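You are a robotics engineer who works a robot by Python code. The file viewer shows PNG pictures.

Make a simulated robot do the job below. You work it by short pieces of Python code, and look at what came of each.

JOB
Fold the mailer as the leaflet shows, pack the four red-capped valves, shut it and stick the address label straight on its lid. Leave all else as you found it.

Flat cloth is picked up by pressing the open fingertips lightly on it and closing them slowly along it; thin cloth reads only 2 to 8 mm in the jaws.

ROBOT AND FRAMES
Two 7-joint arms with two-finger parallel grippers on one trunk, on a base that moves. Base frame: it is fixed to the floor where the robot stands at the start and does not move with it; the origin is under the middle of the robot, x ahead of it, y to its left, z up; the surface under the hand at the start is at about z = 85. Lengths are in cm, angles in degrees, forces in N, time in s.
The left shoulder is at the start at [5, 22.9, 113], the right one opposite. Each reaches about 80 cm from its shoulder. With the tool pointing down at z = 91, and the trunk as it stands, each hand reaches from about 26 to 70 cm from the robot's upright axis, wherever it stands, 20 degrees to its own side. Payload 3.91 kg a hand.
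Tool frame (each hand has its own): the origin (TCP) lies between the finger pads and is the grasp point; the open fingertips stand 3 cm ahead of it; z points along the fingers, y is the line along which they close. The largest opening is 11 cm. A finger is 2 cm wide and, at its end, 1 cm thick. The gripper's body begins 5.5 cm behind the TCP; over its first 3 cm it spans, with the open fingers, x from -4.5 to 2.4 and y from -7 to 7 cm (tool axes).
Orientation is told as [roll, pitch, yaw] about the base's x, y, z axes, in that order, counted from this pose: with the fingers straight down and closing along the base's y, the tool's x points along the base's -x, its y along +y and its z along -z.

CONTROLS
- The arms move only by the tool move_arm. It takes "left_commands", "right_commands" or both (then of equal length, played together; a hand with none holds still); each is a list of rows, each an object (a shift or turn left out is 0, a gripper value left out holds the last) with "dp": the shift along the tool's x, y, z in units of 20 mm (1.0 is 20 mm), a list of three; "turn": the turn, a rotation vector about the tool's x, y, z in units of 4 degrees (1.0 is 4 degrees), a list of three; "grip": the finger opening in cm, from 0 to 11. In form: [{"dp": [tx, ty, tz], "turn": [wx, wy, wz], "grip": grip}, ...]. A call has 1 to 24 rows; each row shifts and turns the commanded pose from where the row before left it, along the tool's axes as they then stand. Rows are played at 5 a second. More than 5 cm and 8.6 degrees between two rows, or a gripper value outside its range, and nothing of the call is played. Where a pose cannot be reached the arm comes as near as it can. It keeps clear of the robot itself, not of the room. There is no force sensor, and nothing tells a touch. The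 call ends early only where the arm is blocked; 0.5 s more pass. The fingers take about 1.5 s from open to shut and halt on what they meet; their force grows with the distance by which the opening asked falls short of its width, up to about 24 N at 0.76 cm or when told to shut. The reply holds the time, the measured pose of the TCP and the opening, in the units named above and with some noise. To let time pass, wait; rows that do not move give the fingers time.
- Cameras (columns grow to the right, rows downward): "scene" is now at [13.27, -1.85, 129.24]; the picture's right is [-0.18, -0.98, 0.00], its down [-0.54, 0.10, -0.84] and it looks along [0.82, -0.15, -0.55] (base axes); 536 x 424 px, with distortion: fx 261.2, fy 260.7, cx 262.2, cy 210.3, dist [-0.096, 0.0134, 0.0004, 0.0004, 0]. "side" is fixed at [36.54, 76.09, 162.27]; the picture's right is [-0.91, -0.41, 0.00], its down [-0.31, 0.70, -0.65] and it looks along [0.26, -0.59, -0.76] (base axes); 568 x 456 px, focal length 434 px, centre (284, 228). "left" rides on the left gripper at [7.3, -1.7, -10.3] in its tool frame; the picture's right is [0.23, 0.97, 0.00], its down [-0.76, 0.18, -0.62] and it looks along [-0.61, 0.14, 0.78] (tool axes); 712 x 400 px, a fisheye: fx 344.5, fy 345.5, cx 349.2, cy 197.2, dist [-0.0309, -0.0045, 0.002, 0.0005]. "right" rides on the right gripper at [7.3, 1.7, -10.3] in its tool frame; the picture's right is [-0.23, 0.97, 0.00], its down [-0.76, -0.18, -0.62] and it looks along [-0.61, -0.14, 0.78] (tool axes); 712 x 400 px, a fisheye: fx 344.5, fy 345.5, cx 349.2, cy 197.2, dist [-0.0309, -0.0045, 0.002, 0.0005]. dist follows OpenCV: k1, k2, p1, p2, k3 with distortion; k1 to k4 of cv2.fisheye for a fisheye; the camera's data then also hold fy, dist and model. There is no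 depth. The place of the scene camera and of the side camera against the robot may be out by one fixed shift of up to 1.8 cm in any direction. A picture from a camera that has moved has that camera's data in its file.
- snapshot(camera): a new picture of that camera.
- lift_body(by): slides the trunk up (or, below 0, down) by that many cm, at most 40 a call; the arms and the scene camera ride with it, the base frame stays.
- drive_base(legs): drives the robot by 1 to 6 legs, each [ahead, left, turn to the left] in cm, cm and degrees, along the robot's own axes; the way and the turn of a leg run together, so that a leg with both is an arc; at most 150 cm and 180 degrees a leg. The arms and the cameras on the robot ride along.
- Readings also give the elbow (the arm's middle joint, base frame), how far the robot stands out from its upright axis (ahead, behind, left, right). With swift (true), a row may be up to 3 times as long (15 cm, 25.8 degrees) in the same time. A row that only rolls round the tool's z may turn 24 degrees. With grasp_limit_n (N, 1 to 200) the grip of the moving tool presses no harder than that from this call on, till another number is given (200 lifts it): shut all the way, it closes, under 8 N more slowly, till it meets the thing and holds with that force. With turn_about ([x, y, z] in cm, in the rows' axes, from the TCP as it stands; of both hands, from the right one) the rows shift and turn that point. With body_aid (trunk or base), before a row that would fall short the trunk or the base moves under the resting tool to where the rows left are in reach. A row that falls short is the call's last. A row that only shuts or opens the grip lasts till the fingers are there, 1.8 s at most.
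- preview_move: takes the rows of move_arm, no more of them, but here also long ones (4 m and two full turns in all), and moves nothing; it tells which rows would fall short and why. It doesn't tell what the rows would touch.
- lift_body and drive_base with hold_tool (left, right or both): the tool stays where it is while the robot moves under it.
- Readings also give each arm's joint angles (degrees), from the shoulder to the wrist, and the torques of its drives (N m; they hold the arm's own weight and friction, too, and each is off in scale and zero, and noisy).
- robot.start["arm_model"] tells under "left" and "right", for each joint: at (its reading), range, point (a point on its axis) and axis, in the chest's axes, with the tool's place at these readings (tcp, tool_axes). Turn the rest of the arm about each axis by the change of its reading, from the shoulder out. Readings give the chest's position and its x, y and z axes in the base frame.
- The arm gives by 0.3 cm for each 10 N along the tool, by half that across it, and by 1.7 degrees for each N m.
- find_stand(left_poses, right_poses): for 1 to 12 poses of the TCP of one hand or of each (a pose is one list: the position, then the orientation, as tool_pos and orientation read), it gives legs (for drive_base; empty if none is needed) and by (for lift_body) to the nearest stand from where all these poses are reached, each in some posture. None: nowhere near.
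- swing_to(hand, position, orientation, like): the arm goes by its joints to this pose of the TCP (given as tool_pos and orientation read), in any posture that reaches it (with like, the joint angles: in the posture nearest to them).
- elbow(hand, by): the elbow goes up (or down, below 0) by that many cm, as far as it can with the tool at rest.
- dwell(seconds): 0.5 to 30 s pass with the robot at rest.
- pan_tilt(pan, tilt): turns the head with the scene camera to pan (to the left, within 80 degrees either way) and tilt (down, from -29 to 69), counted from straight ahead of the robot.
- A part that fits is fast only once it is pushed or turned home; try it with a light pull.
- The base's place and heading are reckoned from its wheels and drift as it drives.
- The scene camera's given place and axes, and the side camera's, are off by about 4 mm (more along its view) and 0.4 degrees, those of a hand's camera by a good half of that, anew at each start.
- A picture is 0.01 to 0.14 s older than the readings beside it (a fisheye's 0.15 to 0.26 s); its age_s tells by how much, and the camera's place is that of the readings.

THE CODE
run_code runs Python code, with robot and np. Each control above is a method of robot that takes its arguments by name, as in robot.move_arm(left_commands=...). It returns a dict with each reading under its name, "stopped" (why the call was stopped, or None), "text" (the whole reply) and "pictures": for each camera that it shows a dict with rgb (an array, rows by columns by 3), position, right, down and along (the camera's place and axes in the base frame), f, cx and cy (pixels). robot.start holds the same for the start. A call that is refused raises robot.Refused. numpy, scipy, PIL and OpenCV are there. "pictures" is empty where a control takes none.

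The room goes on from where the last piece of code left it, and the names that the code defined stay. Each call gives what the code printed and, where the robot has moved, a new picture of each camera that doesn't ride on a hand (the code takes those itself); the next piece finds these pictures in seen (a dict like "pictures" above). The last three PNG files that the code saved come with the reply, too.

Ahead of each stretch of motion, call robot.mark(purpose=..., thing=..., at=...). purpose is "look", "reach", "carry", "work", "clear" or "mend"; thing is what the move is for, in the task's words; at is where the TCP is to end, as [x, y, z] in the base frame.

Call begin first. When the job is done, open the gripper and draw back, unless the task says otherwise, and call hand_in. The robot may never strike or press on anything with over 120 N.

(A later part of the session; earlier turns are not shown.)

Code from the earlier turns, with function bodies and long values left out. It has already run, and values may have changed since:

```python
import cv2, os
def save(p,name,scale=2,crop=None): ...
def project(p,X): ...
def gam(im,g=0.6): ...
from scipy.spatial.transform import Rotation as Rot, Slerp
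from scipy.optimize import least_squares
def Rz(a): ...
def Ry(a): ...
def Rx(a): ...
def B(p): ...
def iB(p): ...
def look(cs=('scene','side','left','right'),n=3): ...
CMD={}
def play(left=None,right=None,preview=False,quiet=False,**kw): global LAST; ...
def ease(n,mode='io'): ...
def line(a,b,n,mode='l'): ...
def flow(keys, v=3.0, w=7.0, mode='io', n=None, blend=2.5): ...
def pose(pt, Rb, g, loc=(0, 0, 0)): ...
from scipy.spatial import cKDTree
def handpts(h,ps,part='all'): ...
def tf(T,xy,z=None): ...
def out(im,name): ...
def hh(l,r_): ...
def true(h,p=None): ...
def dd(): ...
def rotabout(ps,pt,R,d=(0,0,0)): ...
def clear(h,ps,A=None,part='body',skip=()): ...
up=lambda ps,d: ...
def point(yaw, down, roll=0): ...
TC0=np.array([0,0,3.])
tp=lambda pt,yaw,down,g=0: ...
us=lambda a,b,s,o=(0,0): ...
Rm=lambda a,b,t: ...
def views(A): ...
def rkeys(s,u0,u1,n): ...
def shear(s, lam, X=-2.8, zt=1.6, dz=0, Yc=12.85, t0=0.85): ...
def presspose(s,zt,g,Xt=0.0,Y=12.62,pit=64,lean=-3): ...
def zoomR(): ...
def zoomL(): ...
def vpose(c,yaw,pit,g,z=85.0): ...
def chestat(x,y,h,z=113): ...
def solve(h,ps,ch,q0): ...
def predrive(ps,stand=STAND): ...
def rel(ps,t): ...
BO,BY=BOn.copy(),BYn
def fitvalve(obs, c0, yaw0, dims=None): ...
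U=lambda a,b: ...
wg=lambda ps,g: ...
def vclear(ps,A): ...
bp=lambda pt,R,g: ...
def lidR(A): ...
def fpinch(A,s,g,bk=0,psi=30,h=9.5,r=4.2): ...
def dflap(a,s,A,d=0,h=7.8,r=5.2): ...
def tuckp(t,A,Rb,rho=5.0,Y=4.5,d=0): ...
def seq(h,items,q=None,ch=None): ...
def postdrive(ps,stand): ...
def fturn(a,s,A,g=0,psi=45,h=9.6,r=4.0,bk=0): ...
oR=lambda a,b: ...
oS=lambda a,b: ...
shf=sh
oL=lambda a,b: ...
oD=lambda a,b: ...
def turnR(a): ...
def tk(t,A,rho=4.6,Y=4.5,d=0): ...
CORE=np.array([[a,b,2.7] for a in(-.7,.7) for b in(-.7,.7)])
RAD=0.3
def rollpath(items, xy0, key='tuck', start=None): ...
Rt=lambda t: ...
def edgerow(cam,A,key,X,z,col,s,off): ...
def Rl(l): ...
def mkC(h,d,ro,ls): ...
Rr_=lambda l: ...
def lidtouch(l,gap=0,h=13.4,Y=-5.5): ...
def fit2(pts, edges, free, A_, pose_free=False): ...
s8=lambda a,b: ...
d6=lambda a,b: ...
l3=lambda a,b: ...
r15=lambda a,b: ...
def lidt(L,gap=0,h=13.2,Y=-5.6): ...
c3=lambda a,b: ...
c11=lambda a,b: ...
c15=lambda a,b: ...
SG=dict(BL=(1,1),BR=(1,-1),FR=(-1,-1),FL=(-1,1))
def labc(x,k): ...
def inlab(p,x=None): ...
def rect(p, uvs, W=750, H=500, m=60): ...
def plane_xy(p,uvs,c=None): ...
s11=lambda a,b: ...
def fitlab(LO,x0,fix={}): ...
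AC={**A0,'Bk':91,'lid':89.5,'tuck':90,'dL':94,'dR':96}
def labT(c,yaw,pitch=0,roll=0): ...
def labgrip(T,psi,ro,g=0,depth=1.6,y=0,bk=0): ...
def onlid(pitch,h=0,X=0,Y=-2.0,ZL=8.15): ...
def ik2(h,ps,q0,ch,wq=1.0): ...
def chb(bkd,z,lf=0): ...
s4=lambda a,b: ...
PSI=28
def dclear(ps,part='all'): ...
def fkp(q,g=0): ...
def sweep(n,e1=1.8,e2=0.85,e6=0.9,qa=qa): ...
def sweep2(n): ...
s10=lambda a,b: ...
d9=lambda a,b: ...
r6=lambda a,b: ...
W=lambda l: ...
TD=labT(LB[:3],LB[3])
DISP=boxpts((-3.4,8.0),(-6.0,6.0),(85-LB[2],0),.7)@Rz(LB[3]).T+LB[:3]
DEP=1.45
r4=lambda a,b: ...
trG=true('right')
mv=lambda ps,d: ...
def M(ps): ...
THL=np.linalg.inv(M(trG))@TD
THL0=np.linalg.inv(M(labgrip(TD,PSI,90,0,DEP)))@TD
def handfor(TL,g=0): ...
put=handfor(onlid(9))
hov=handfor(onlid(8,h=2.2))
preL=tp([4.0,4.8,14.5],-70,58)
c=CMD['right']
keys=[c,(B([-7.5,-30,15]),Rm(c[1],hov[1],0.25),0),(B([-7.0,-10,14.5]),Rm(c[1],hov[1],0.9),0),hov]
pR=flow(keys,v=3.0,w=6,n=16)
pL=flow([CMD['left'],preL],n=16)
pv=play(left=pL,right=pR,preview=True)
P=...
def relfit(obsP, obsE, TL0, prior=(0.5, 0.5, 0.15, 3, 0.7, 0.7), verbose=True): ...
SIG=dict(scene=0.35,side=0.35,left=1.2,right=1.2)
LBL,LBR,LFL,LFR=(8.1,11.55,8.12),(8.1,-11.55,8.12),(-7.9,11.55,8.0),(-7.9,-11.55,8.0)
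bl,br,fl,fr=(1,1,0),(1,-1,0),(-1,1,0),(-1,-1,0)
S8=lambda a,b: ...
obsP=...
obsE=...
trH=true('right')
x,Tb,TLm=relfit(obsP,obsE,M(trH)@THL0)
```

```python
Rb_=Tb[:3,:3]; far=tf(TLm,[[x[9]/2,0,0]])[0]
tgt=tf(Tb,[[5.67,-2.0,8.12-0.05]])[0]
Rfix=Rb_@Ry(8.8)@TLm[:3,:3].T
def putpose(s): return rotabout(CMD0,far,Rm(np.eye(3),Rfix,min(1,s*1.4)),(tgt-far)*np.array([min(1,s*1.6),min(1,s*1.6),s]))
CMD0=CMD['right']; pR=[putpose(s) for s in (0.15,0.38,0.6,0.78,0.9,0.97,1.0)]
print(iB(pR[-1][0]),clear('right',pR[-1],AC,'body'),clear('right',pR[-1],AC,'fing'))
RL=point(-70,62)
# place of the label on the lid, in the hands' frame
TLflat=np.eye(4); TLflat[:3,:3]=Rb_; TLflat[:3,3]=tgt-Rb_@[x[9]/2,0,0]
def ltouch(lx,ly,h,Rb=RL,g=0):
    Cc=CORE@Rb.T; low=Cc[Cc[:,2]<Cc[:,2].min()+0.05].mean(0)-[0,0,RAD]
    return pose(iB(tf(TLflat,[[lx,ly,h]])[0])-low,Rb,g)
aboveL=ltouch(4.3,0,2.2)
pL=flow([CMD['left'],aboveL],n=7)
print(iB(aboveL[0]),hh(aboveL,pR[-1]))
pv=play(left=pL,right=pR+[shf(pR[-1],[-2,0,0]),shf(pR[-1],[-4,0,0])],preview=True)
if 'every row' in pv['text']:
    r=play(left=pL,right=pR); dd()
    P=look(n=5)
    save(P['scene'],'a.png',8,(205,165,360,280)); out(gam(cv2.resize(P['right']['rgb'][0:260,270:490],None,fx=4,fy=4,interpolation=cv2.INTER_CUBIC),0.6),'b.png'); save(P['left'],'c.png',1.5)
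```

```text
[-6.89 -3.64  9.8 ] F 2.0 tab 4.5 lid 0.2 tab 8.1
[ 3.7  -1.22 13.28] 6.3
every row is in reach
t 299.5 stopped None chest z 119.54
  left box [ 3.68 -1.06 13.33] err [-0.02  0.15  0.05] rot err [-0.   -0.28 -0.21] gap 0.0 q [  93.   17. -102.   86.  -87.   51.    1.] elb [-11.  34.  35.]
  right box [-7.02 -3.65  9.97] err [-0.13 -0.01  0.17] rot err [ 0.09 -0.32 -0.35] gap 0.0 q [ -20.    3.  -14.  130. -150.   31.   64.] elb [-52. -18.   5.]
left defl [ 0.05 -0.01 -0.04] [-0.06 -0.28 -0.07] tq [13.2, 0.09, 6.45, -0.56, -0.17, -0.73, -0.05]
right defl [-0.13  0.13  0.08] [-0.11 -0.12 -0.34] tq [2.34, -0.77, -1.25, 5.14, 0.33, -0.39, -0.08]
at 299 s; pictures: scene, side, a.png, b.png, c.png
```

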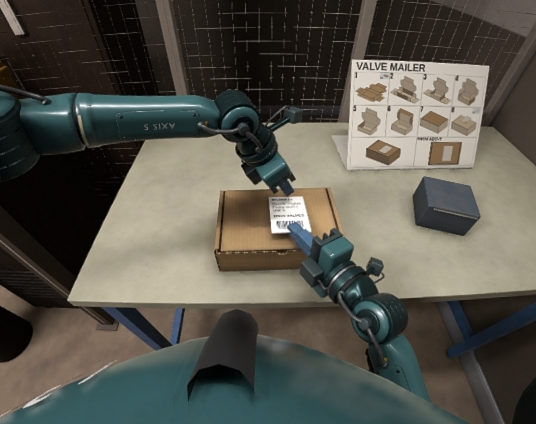

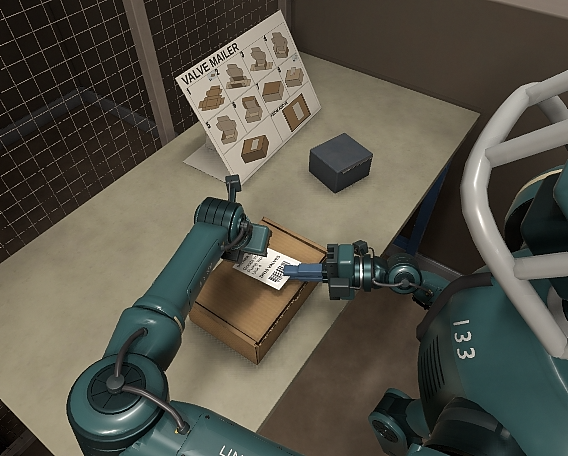

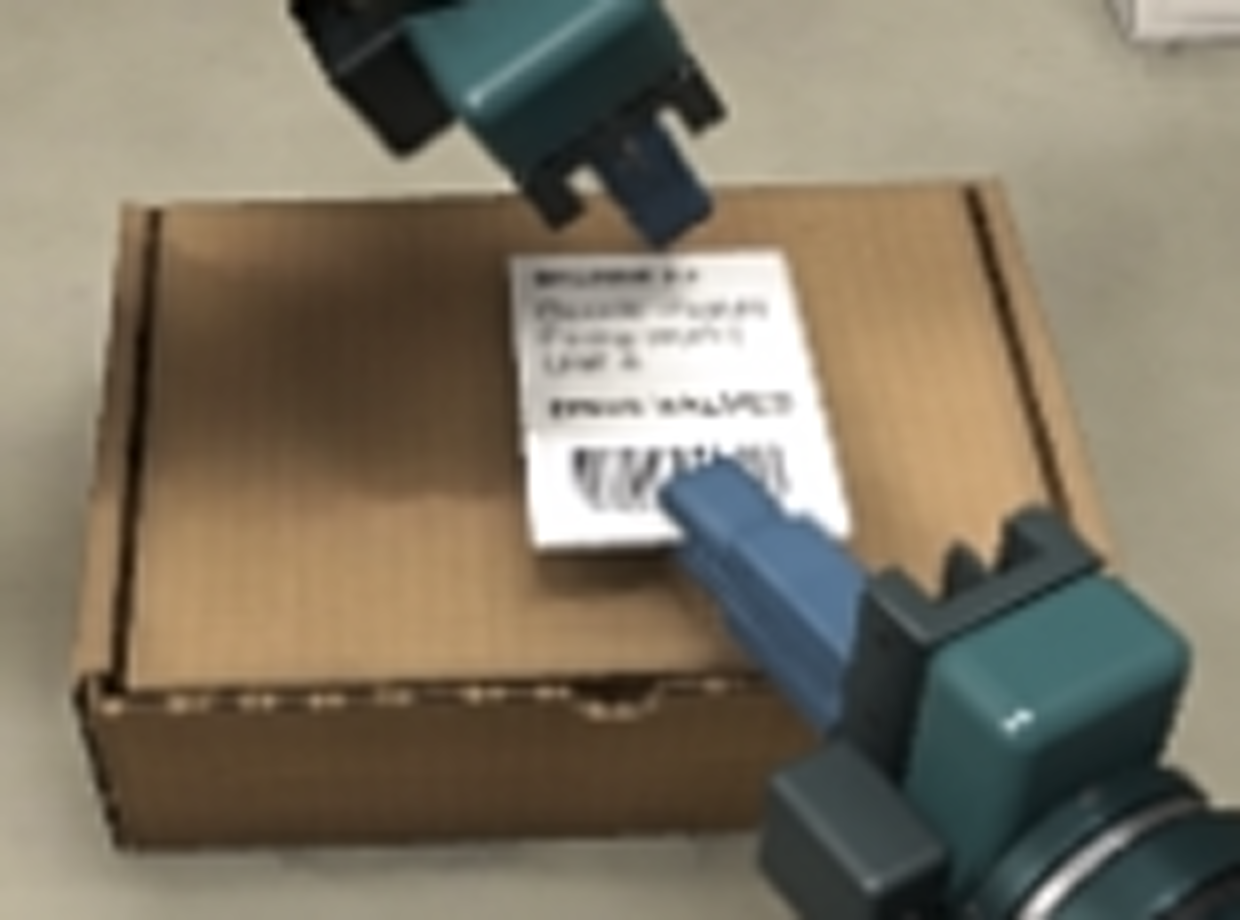

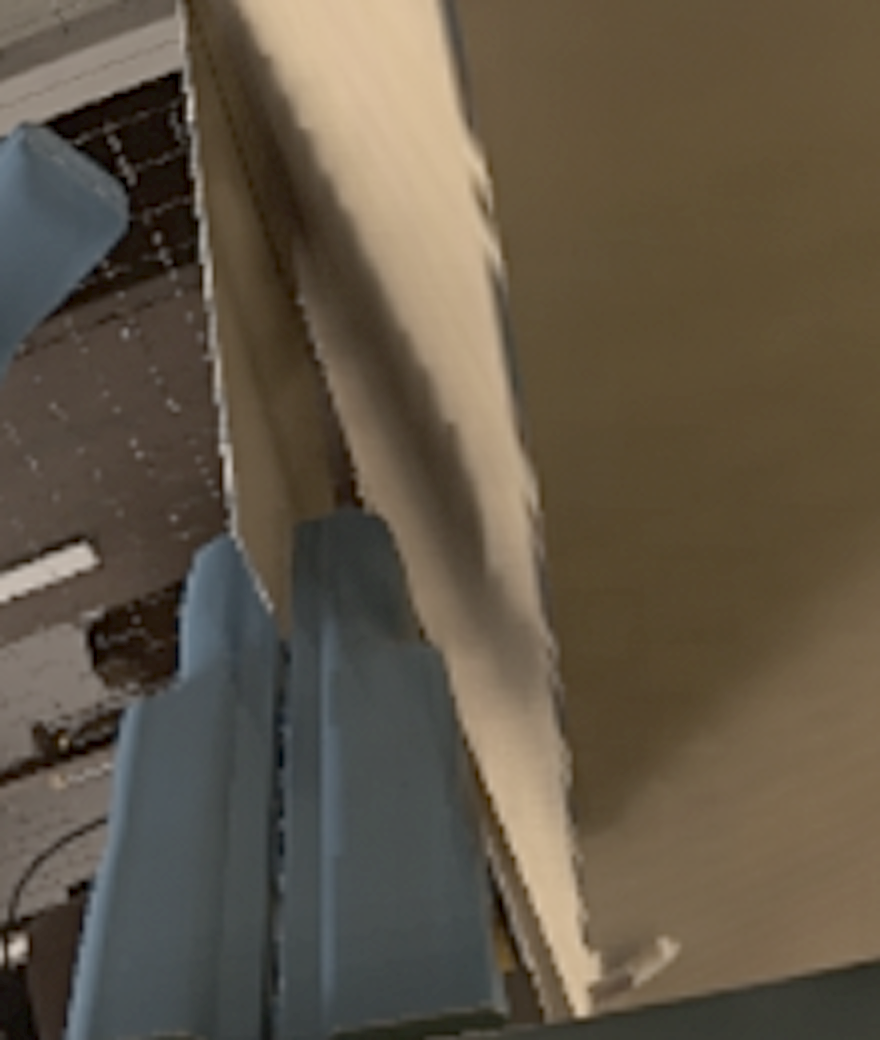

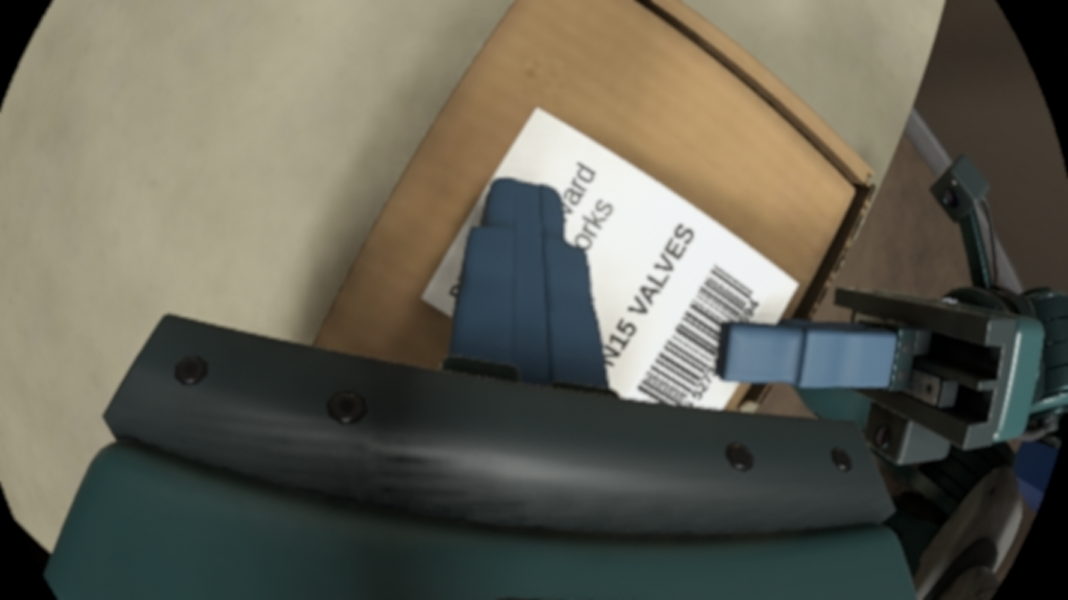

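```python
obsP=[('scene','lid',LBL,S8(163,210)),('scene','lid',LBR,S8(963,187)),('scene','lid',LFL,S8(130,688)),
('scene','lab',bl,S8(509,257)),('scene','lab',br,S8(783,250)),('scene','lab',fl,S8(533,549)),
('left','lab',bl,r15(421,297)),('left','lab',br,r15(537,107)),('left','lab',fr,r15(798,284)),('left','lid',LFR,r15(855,188))]
obsE=[('scene','lab',br,fr,S8(851,530)),('left','lab',fl,fr,r15(725,408)),('left','lid',LBL,LBR,r15(515,0)),('left','lid',LBL,LBR,r15(315,345)),('left','lid',LFL,LFR,r15(795,305)),('left','lid',LBR,LFR,r15(637,0))]
x2,Tb2,TL2=relfit(obsP,obsE,M(true('right'))@np.linalg.inv(M(trH))@TLm)
tl=true('left'); print('left tip in label frame',[(np.linalg.inv(TL2)@np.r_[tl[0]+tl[1]@c,1])[:3].round(2) for c in CORE])
save(P['side'],'a.png',6,(170,190,350,380))
```

```text
box d [-0.18 -0.01  0.45] label d [ 0.06 -0.16  0.18  0.17 -0.25  0.13] size [11.48  7.6 ] cam [-0.02 -0.15 -0.07  0.   -0.    0.    0.02  0.01 -0.24  0.    0.    0.  ]
[ 0.   0.7  0.3 -0.5 -0.7 -0.9  0.2  0.2 -0.2  0.5 -0.   0.1 -0.1  0.2 -0.3 -0.2  0.5  0.4  0.7 -1.5  0.2  0.7 -0.1 -0.1 -0.8 -0.6  0.1 -0.3  1.2
  0.1 -0.4  0.2 -0.2 -0.2 -0.1 -0.4 -0.2  0.  -0.   0.   0.2  0.1 -1.6  0.   0.   0. ]
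label in box: centre [-0.23 -1.95  9.21] yaw,pitch,roll [-0.66  8.29  0.2 ]
[[ 5.49  1.78  8.4 ]
 [ 5.4  -5.82  8.37]
 [-5.96 -5.69 10.03]
 [-5.87  1.91 10.05]]
left tip in label frame [array([4.8 , 0.38, 2.04]), array([ 3.5 , -0.1 ,  1.84]), array([ 5.12, -0.77,  2.76]), array([ 3.82, -1.26,  2.56])]
at 299 s; pictures: a.png
```

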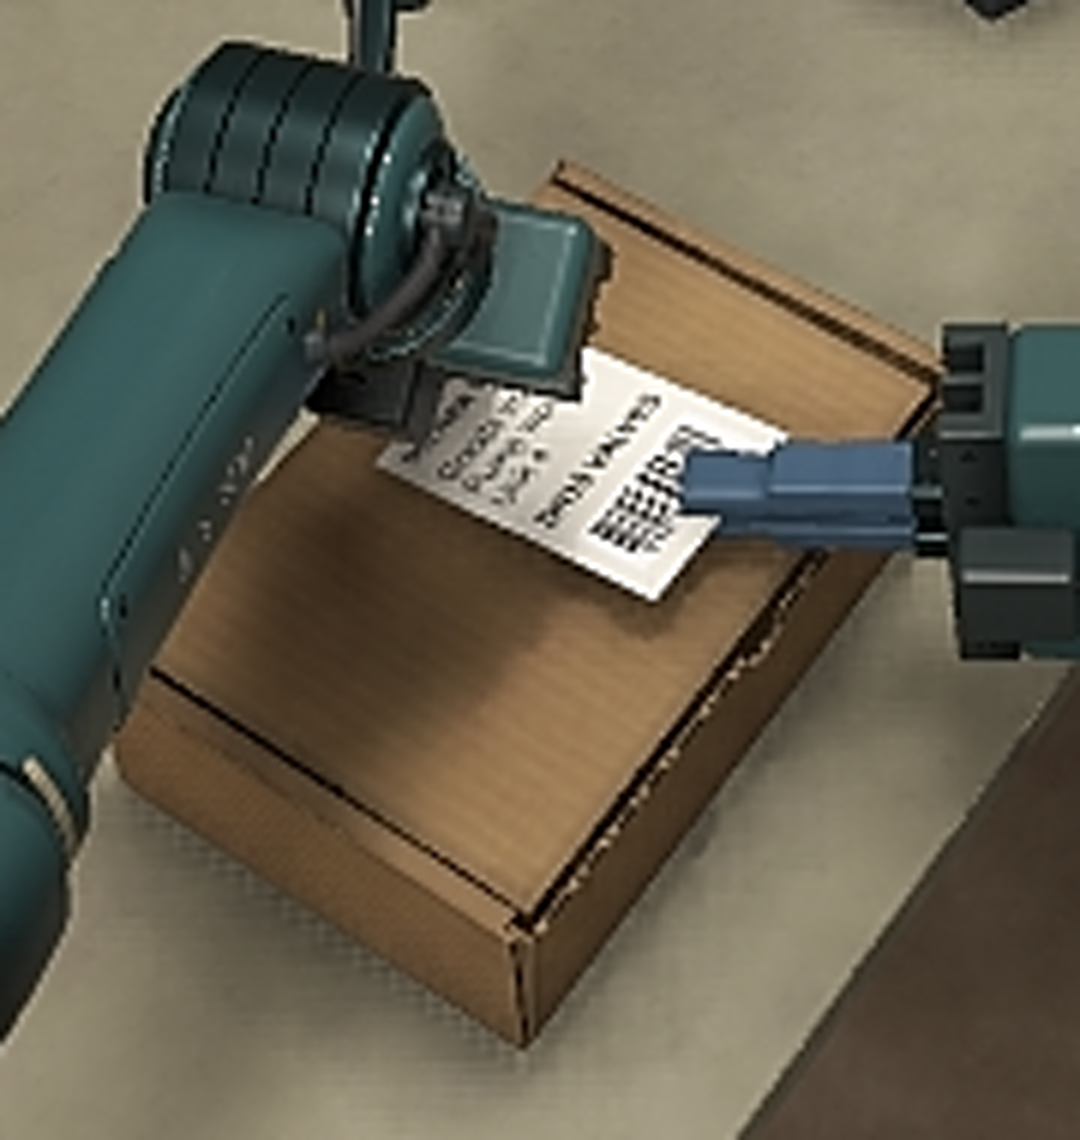

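```python
c=CMD['right']; tipP=c[0]+c[1]@TC0
adj=rotabout(c,tipP,Rz(0.4)@Rz(BY)@Ry(1.1)@Rz(-BY),Rz(BY)@[0.18,-0.05,-0.03])
PX=4.85
pL=[ltouch(4.5,0,1.7),ltouch(4.7,0,1.0),ltouch(PX,0,0.5),ltouch(PX,0,0.2),ltouch(PX,0,0.02)]
pR=line(c,adj,2)+[adj]*3
robot.mark(purpose='work',thing='address label (stick its far end)',at=list(map(float,pL[-1][0])))
r=play(left=pL,right=pR); dd()
o_=wg(adj,0.7)
robot.mark(purpose='clear',thing='address label',at=list(map(float,shf(o_,[-3.3,0,0.2])[0])))
play(right=[o_],quiet=True)
pR=[shf(o_,[-d,0,0.06*d]) for d in (0.25,0.7,1.25,1.85,2.5,3.0,3.3)]
pL=[ltouch(PX,0,h) for h in (-0.02,-0.07,-0.12,-0.18,-0.22,-0.25,-0.25)]
r=play(left=pL,right=pR); dd()
P=look(n=5)
save(P['scene'],'a.png',8,(205,165,360,280)); out(gam(cv2.resize(P['right']['rgb'][0:260,270:490],None,fx=4,fy=4,interpolation=cv2.INTER_CUBIC),0.6),'b.png'); save(P['left'],'c.png',1.5)
```

```text
t 300.8 stopped None chest z 119.51
  left box [ 4.27 -1.26 11.35] err [ 0.02 -0.04  0.25] rot err [-0.07 -0.4  -0.26] gap 0.0 q [  91.   16. -103.   84.  -88.   50.   -0.] elb [-11.  34.  35.]
  right box [-6.81 -3.57  9.96] err [-0.12  0.14  0.14] rot err [ 0.08 -0.31 -0.37] gap 0.0 q [ -20.    3.  -13.  130. -149.   33.   64.] elb [-51. -19.   5.]
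left defl [ 0.06 -0.05  0.25] [-0.2  -0.46 -0.11] tq [11.38, -1.01, 5.46, -0.35, 0.07, -0.6, 0.03]
right defl [-0.19  0.06  0.15] [-0.1  -0.26 -0.19] tq [2.09, -0.67, -0.62, 4.3, 0.26, -0.19, -0.01]
t 303.1 stopped None chest z 119.51
  left box [ 4.29 -1.31 11.19] err [ 0.04 -0.09  0.36] rot err [-0.1  -0.32 -0.31] gap 0.0 q [  90.   16. -103.   84.  -88.   49.   -0.] elb [-11.  34.  35.]
  right box [-10.17  -3.65  10.22] err [-0.18  0.07  0.21] rot err [ 0.07  0.14 -0.33] gap 0.8 q [ -26.    4.  -14.  134. -150.   32.   63.] elb [-55. -18.   6.]
left defl [-0.06 -0.03  0.29] [-0.17 -0.28 -0.14] tq [11.73, 0.68, 4.71, -0.78, -0.17, -0.32, -0.04]
right defl [-0.08  0.05  0.12] [-0.02  0.11 -0.25] tq [1.4, -0.88, -1.43, 6.13, 0.25, -0.72, -0.18]
at 303 s; pictures: scene, side, a.png, b.png, c.png
```

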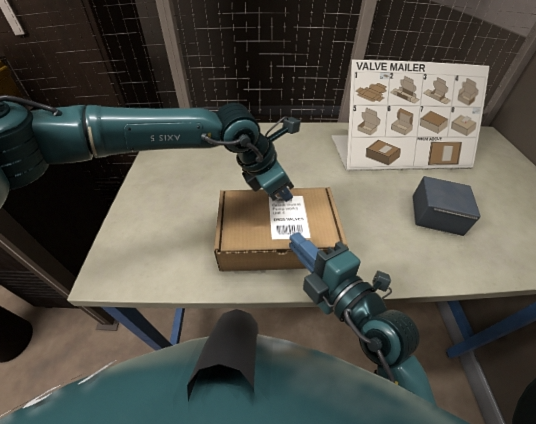

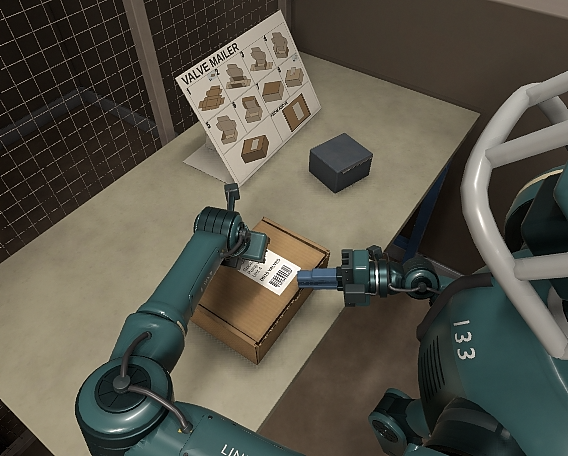

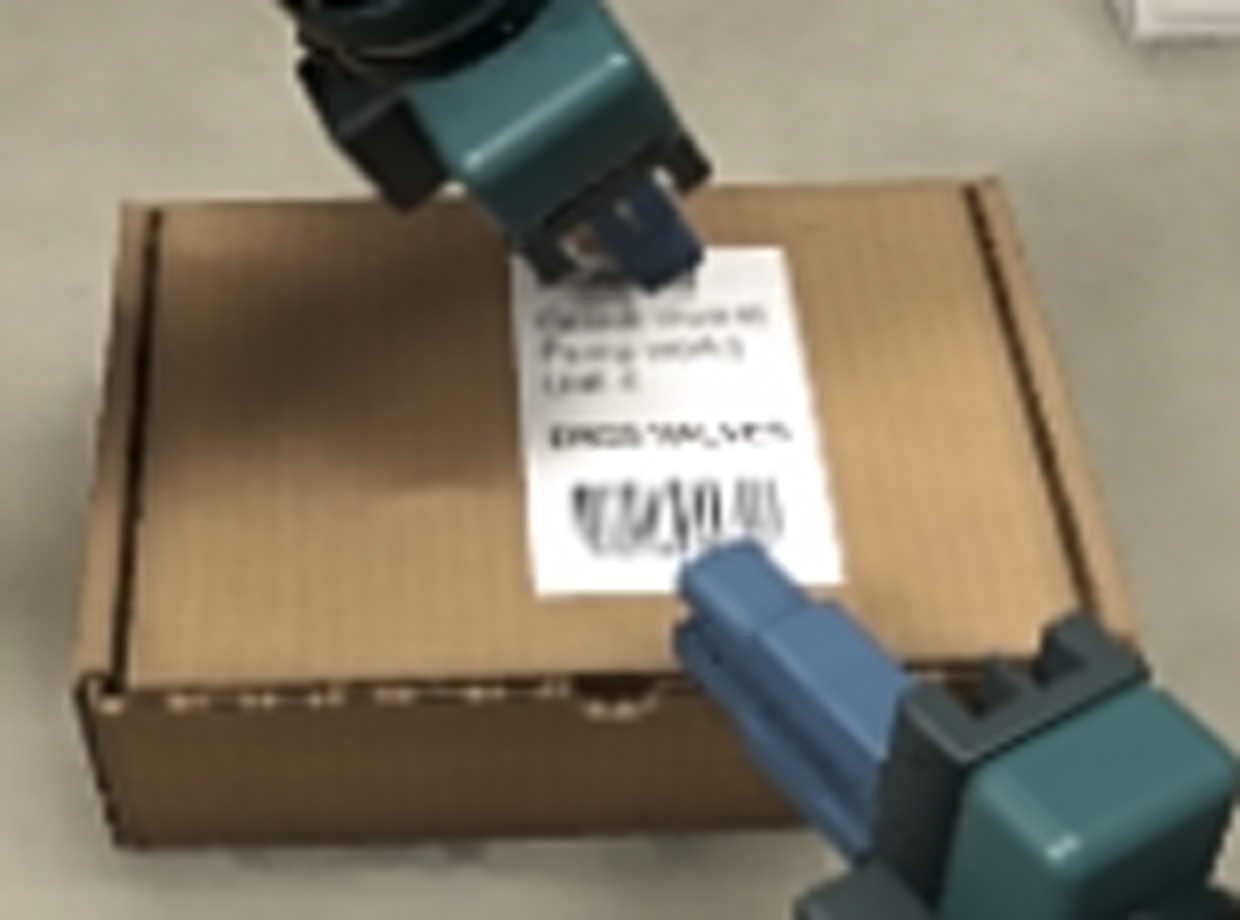

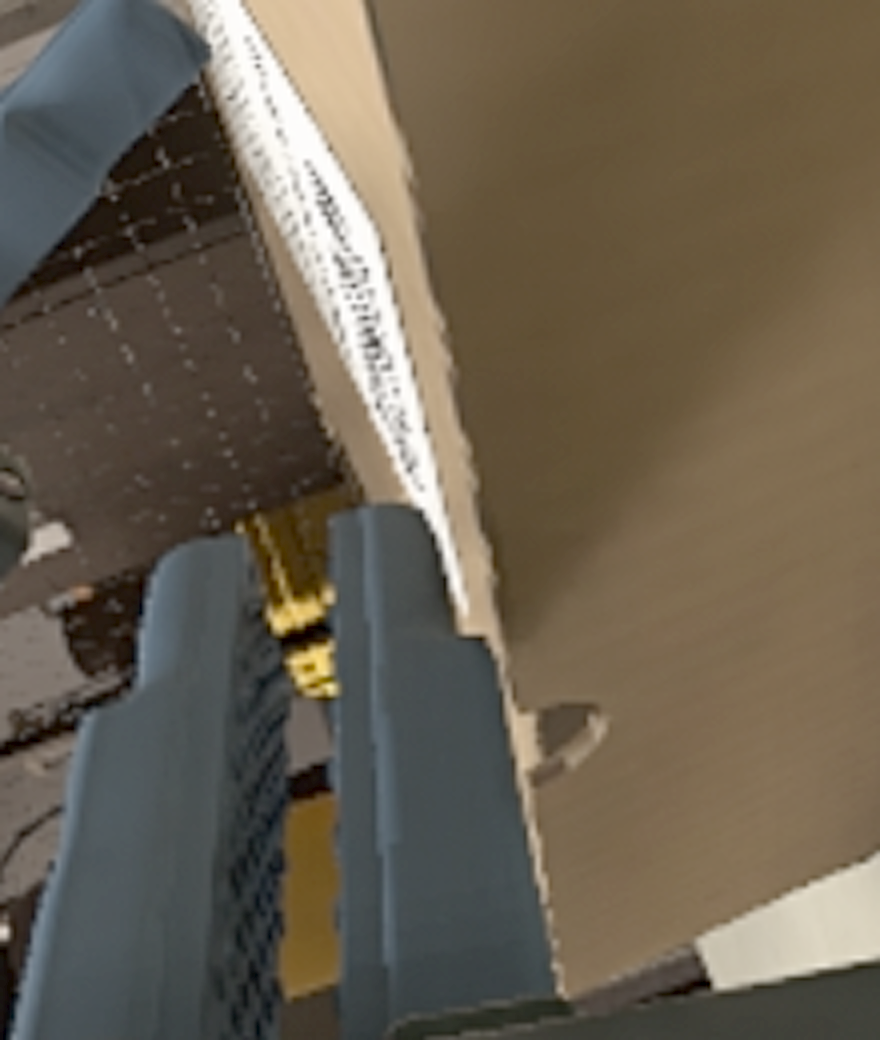

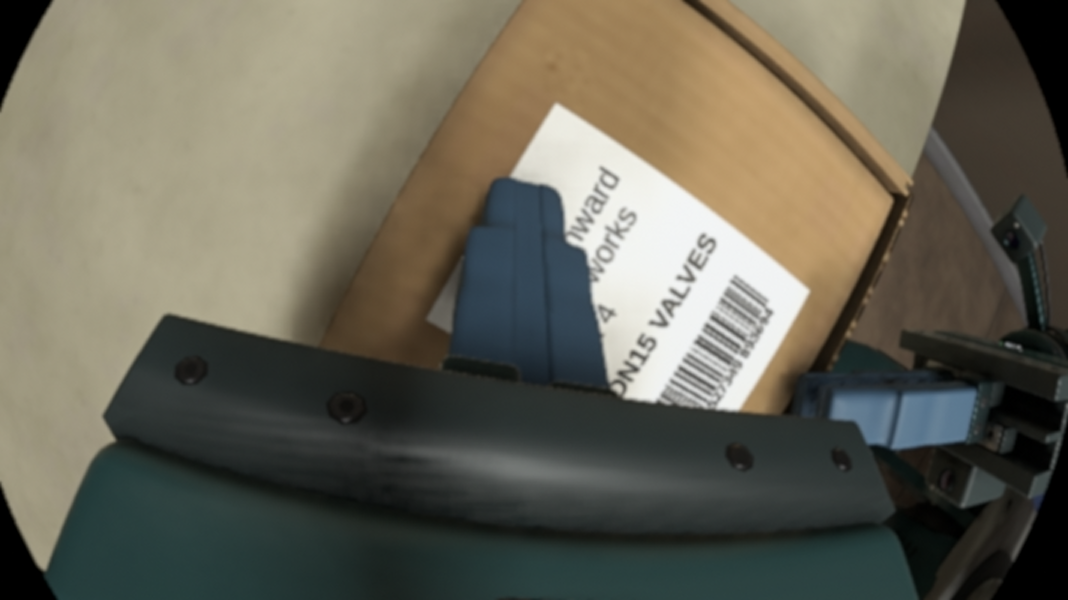

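```python
PLbefore=dict(P)
c=CMD['right']
endR=(B([-10.5,-25,18]),Rz(-14)@c[1],8.0)
pR=flow([c,wg(shf(c,[-1.2,-2.0,1.6]),1.2),(B([-11.5,-13,15]),Rm(c[1],endR[1],0.4),4.0),endR],v=2.6,n=11)
print([clear('right',p_,AC,'all') for p_ in pR])
pL=[ltouch(PX,0,h) for h in (-0.4,-0.55,-0.55,-0.55,-0.35)]+[ltouch(PX-d,0,-0.2) for d in (0.1,0.35,0.6,0.85,1.05,1.2)]
pv=play(left=pL,right=pR,preview=True)
if 'every row' in pv['text']:
    robot.mark(purpose='work',thing='address label (press and smooth it down)',at=list(map(float,ltouch(-4.6,0,-0.2)[0])))
    r=play(left=pL,right=pR); dd()
    P=look(n=5)
    save(P['scene'],'a.png',8,(205,165,360,280)); save(P['left'],'c.png',1.5)
```

```text
['lid 0.7 tab 5.3', 'lid 1.4 tab 6.2', 'F 2.2 tab 7.4', 'F 2.8 tab 8.5', 'sR 3.3 tab 9.5', 'F 4.0 tab 10.3', 'sR 5.0 tab 10.9', 'sR 6.9 tab 11.5', 'sR 9.1 tab 12.1', 'sR 10.7 tab 12.3', 'sR 11.5 tab 12.3']
right hand would fall short: row 5, 6 (row 5: joint 4 at its end (1 is at the shoulder); short by 1.8 cm and 1.0 degrees; another posture of the arm reaches the last pose; with body_aid the robot looks for a place from which the rows are in reach)
at 303 s; pictures: scene, side
```

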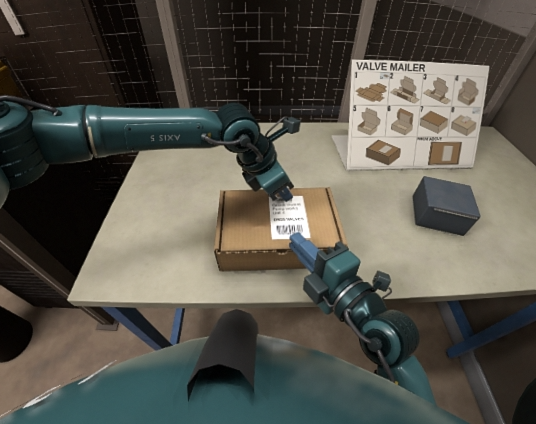

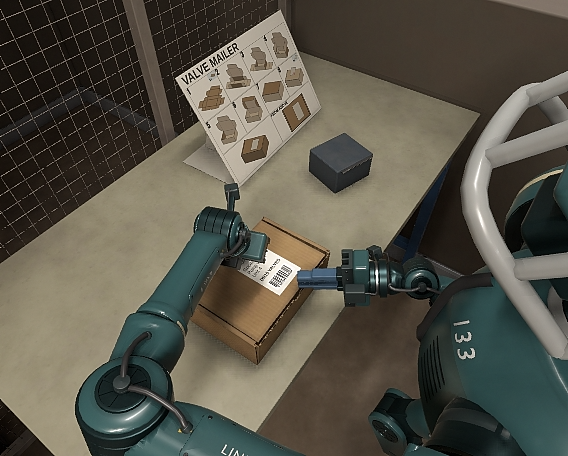

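```python
endR=(B([-7.5,-27,14]),Rz(4)@c[1],8.0)
pR=flow([c,wg(shf(c,[-0.4,-1.6,1.2]),1.0),(B([-9.8,-14,12.8]),Rm(c[1],endR[1],0.7),3.0),endR],v=2.6,n=11)
print([clear('right',p_,AC,'all') for p_ in pR]); tD=cKDTree(iB(DISP)); print([dclear(p_) for p_ in pR])
pv=play(left=pL,right=pR,preview=True)
if 'every row' in pv['text']:
    robot.mark(purpose='work',thing='address label (press and smooth it down)',at=list(map(float,ltouch(-4.6,0,-0.2)[0])))
    r=play(left=pL,right=pR); dd()
    P=look(n=5)
    save(P['scene'],'a.png',8,(205,165,360,280)); save(P['left'],'c.png',1.5)
```

```text
['lid 0.7 tab 5.3', 'lid 1.2 tab 6.0', 'F 1.5 tab 6.6', 'F 1.6 tab 7.1', 'r1R 1.7 tab 7.5', 'r1R 2.2 tab 7.8', 'r1R 4.3 tab 8.0', 'sR 6.8 tab 8.3', 'sR 9.4 tab 8.5', 'r1R 11.2 tab 8.4', 'r1R 12.0 tab 8.3']
[22.2, 21.1, 19.4, 17.7, 16.3, 15.0, 13.8, 12.5, 11.3, 10.5, 10.1]
every row is in reach
t 306.0 stopped None chest z 119.56
  left box [ 3.07 -1.13 11.16] err [0.02 0.09 0.28] rot err [-0.13 -0.52 -0.01] gap 0.0 q [  91.   17. -103.   87.  -90.   49.    3.] elb [-11.  34.  35.]
  right box [ -7.65 -26.97  13.98] err [-0.15  0.03 -0.02] rot err [0.23 0.25 0.17] gap 8.01 q [-30.  42.  22. 122. -74.  33.  37.] elb [-53. -38.  14.]
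left defl [0.02 0.07 0.05] [-0.23 -0.44 -0.06] tq [11.6, 0.08, 4.87, 0.27, 0.17, -0.14, -0.05]
right defl [-0.06 -0.05 -0.17] [0.12 0.26 0.25] tq [3.07, 5.66, 4.26, 4.26, 0.47, -0.36, -0.18]
at 306 s; pictures: scene, side, a.png, c.png
```

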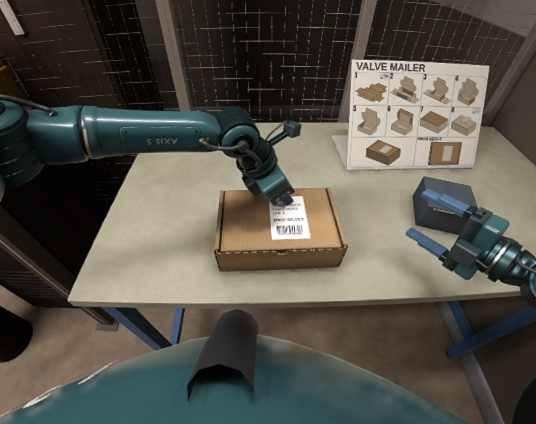

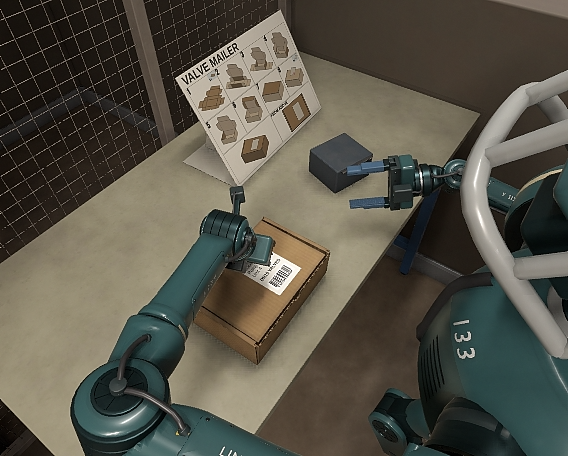

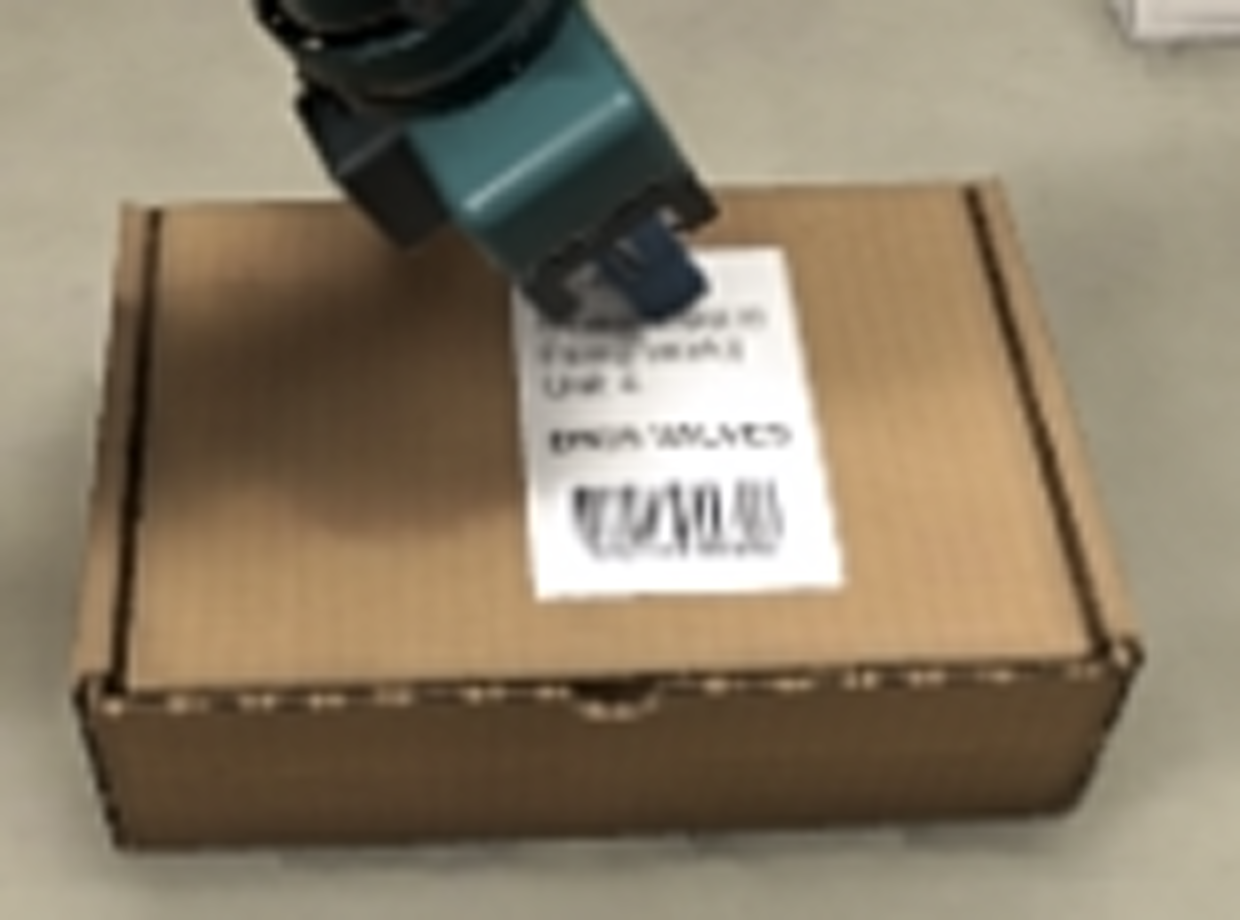

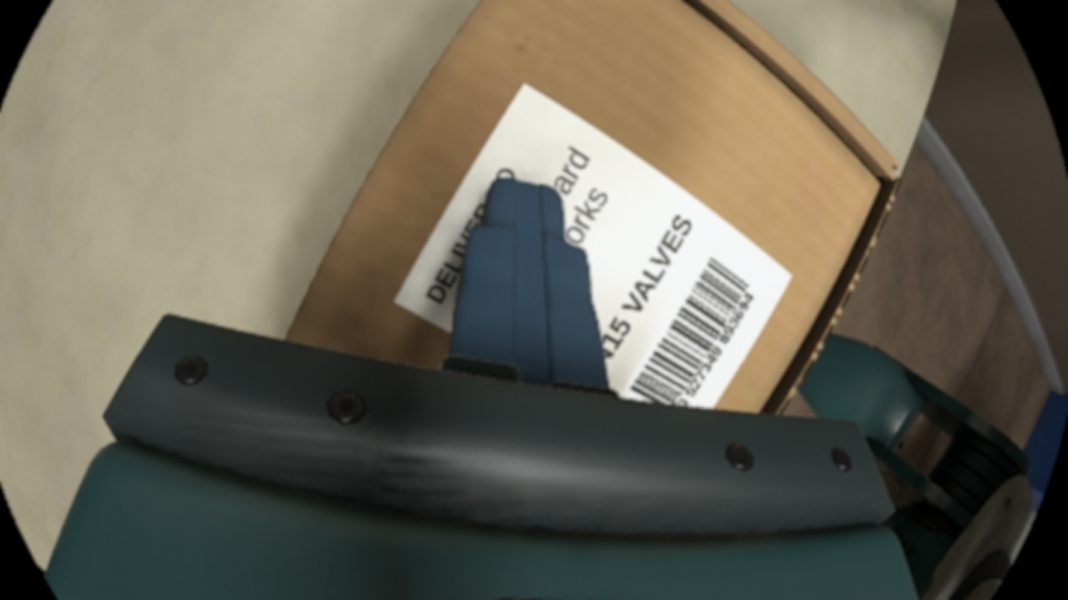

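```python
hs=lambda lx:np.interp(lx,[-5,4],[-0.48,-0.3])
xs=3.65+(0-3.65)*ease(5,'i')
pL=[ltouch(v,0,hs(v)) for v in xs]+[ltouch(0,0,hs(0)-0.3)]*3
r=play(left=pL); dd()
P=look(n=5)
save(P['scene'],'a.png',8,(205,165,360,280)); save(P['left'],'c.png',1.5)
```

```text
t 307.7 stopped None chest z 119.56
  left box [-0.47 -1.03 10.88] err [0.12 0.17 0.48] rot err [-0.17 -1.   -0.08] gap 0.0 q [  92.   19. -105.   96.  -96.   48.   12.] elb [-11.  36.  35.]
  right box [ -7.68 -26.94  14.  ] err [-0.18  0.06  0.  ] rot err [0.23 0.25 0.07] gap 8.01 q [-30.  42.  22. 122. -74.  33.  37.] elb [-53. -38.  14.]
left defl [0.25 0.13 0.59] [-0.27 -0.91  0.1 ] tq [7.75, -1.38, 2.82, 1.21, 0.8, 0.13, -0.08]
right defl [-0.09 -0.01 -0.15] [0.12 0.22 0.24] tq [2.69, 6.31, 4.09, 4.43, 0.46, -0.43, -0.14]
at 308 s; pictures: scene, side, a.png, c.png
```

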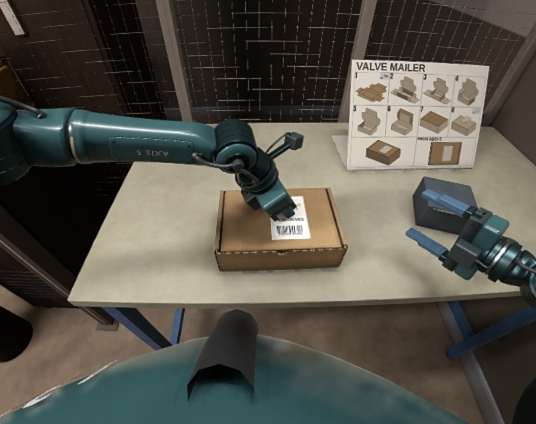

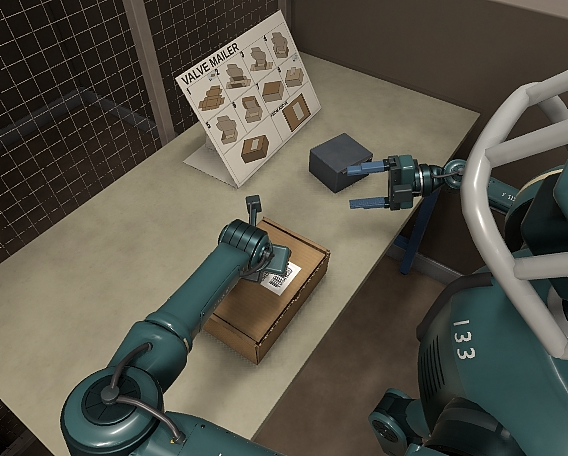

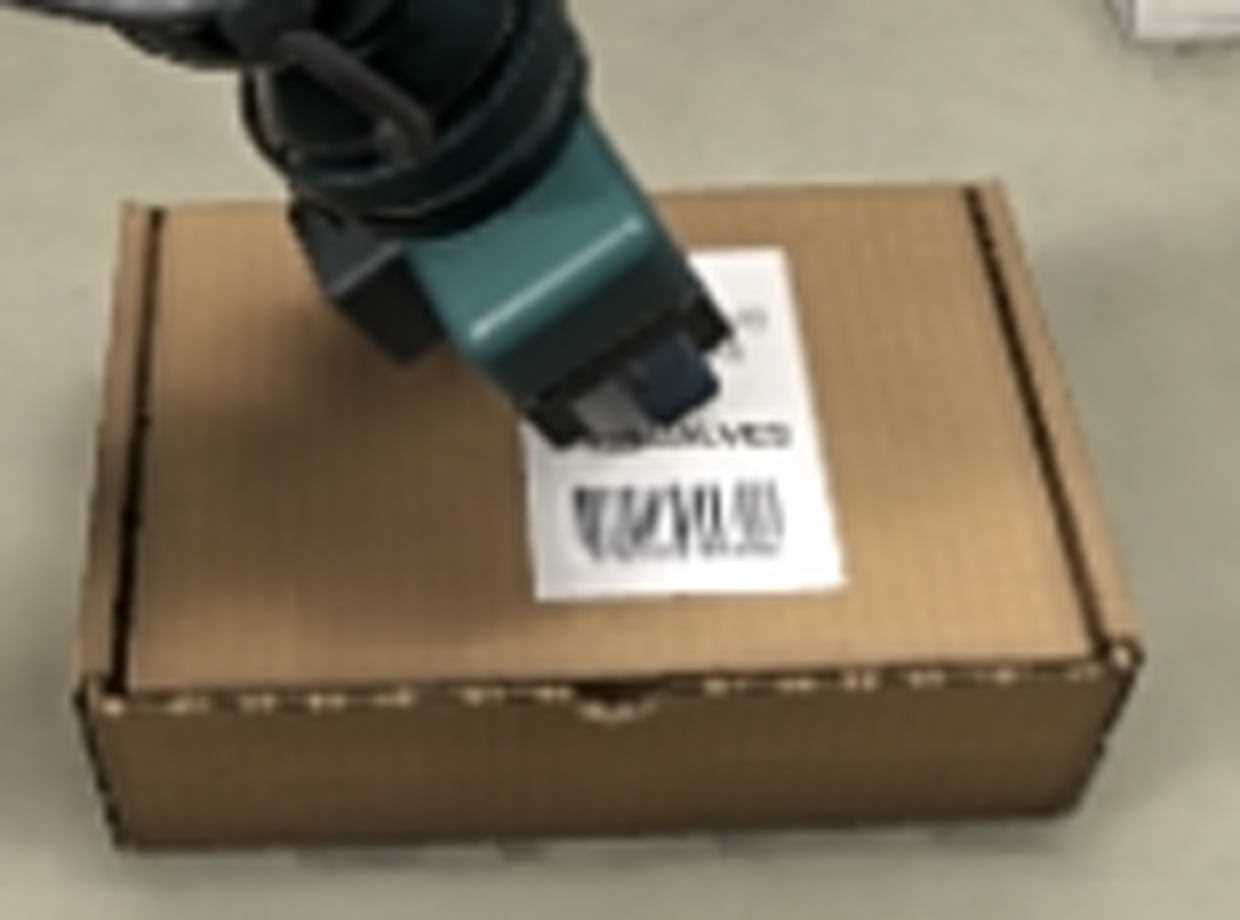

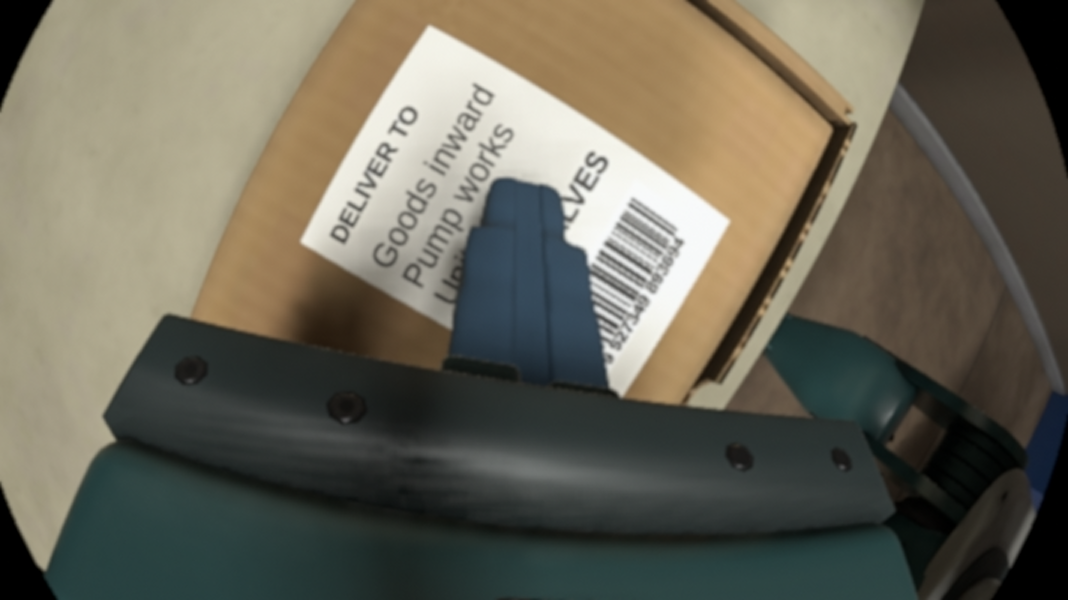

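```python
xs=-4.7*ease(7,'io')
pL=[ltouch(v,0,hs(v)) for v in xs]+[ltouch(-4.7,0,hs(-4.7)-0.3)]*3
e=pL[-1]; endL=tp([-3,24,22],-62,55,8.0)
pOut=flow([e,up(e,2.5),(B([-5,6,20]),Rm(e[1],endL[1],0.3),2.5),endL],v=3.0,n=12,blend=1.5)
print([clear('left',p_,AC,'all') for p_ in pOut])
pv=play(left=pL+pOut,preview=True)
if 'every row' in pv['text']:
    r=play(left=pL); dd()
    robot.mark(purpose='clear',thing='address label',at=list(map(float,endL[0])))
    r=play(left=pOut)
    P=look(n=6)
    save(P['scene'],'a.png',8,(205,165,360,280)); save(P['side'],'b.png',6,(170,190,350,380)); save(P['right'],'c.png',1.5)
```

```text
['lid 0.4 tab 8.2', 'lid 2.2 tab 10.1', 'lid 4.6 tab 12.5', 'lid 6.9 tab 14.8', 'lid 8.9 tab 16.9', 'lid 9.8 tab 17.7', 'r2L 10.5 tab 18.5', 'sL 11.2 tab 19.2', 'r1L 12.6 tab 20.0', 'sL 14.5 tab 20.7', 'sL 15.9 tab 21.2', 'sL 16.6 tab 21.4']
every row is in reach
t 309.8 stopped None chest z 119.56
  left box [-5.2  -1.13 10.86] err [0.09 0.05 0.55] rot err [-0.26 -0.47 -0.06] gap 0.0 q [  93.   20. -106.  106. -104.   48.   24.] elb [-11.  36.  35.]
  right box [ -7.67 -26.96  13.99] err [-0.17  0.04 -0.01] rot err [0.23 0.25 0.07] gap 8.01 q [-30.  42.  22. 122. -74.  33.  37.] elb [-53. -38.  14.]
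left defl [ 0.06 -0.03  0.36] [-0.36 -0.39  0.15] tq [7.18, -0.54, 2.61, 1.33, 0.6, 0.0, 0.02]
right defl [-0.09 -0.02 -0.16] [0.13 0.23 0.23] tq [2.67, 5.43, 4.06, 4.08, 0.38, -0.38, -0.15]
t 312.6 stopped None chest z 118.92
  left box [-3.7  25.66 24.66] err [0.11 0.14 0.2 ] rot err [-0.25  0.05 -0.27] gap 8.04 q [109.  72. -99. 120. -72.  61. -14.] elb [-30.  57.  38.]
  right box [ -7.64 -26.99  14.02] err [-0.14  0.01  0.02] rot err [0.23 0.25 0.07] gap 8.01 q [-30.  43.  23. 123. -74.  32.  38.] elb [-53. -39.  14.]
at 313 s; pictures: scene, side, a.png, b.png, c.png
```

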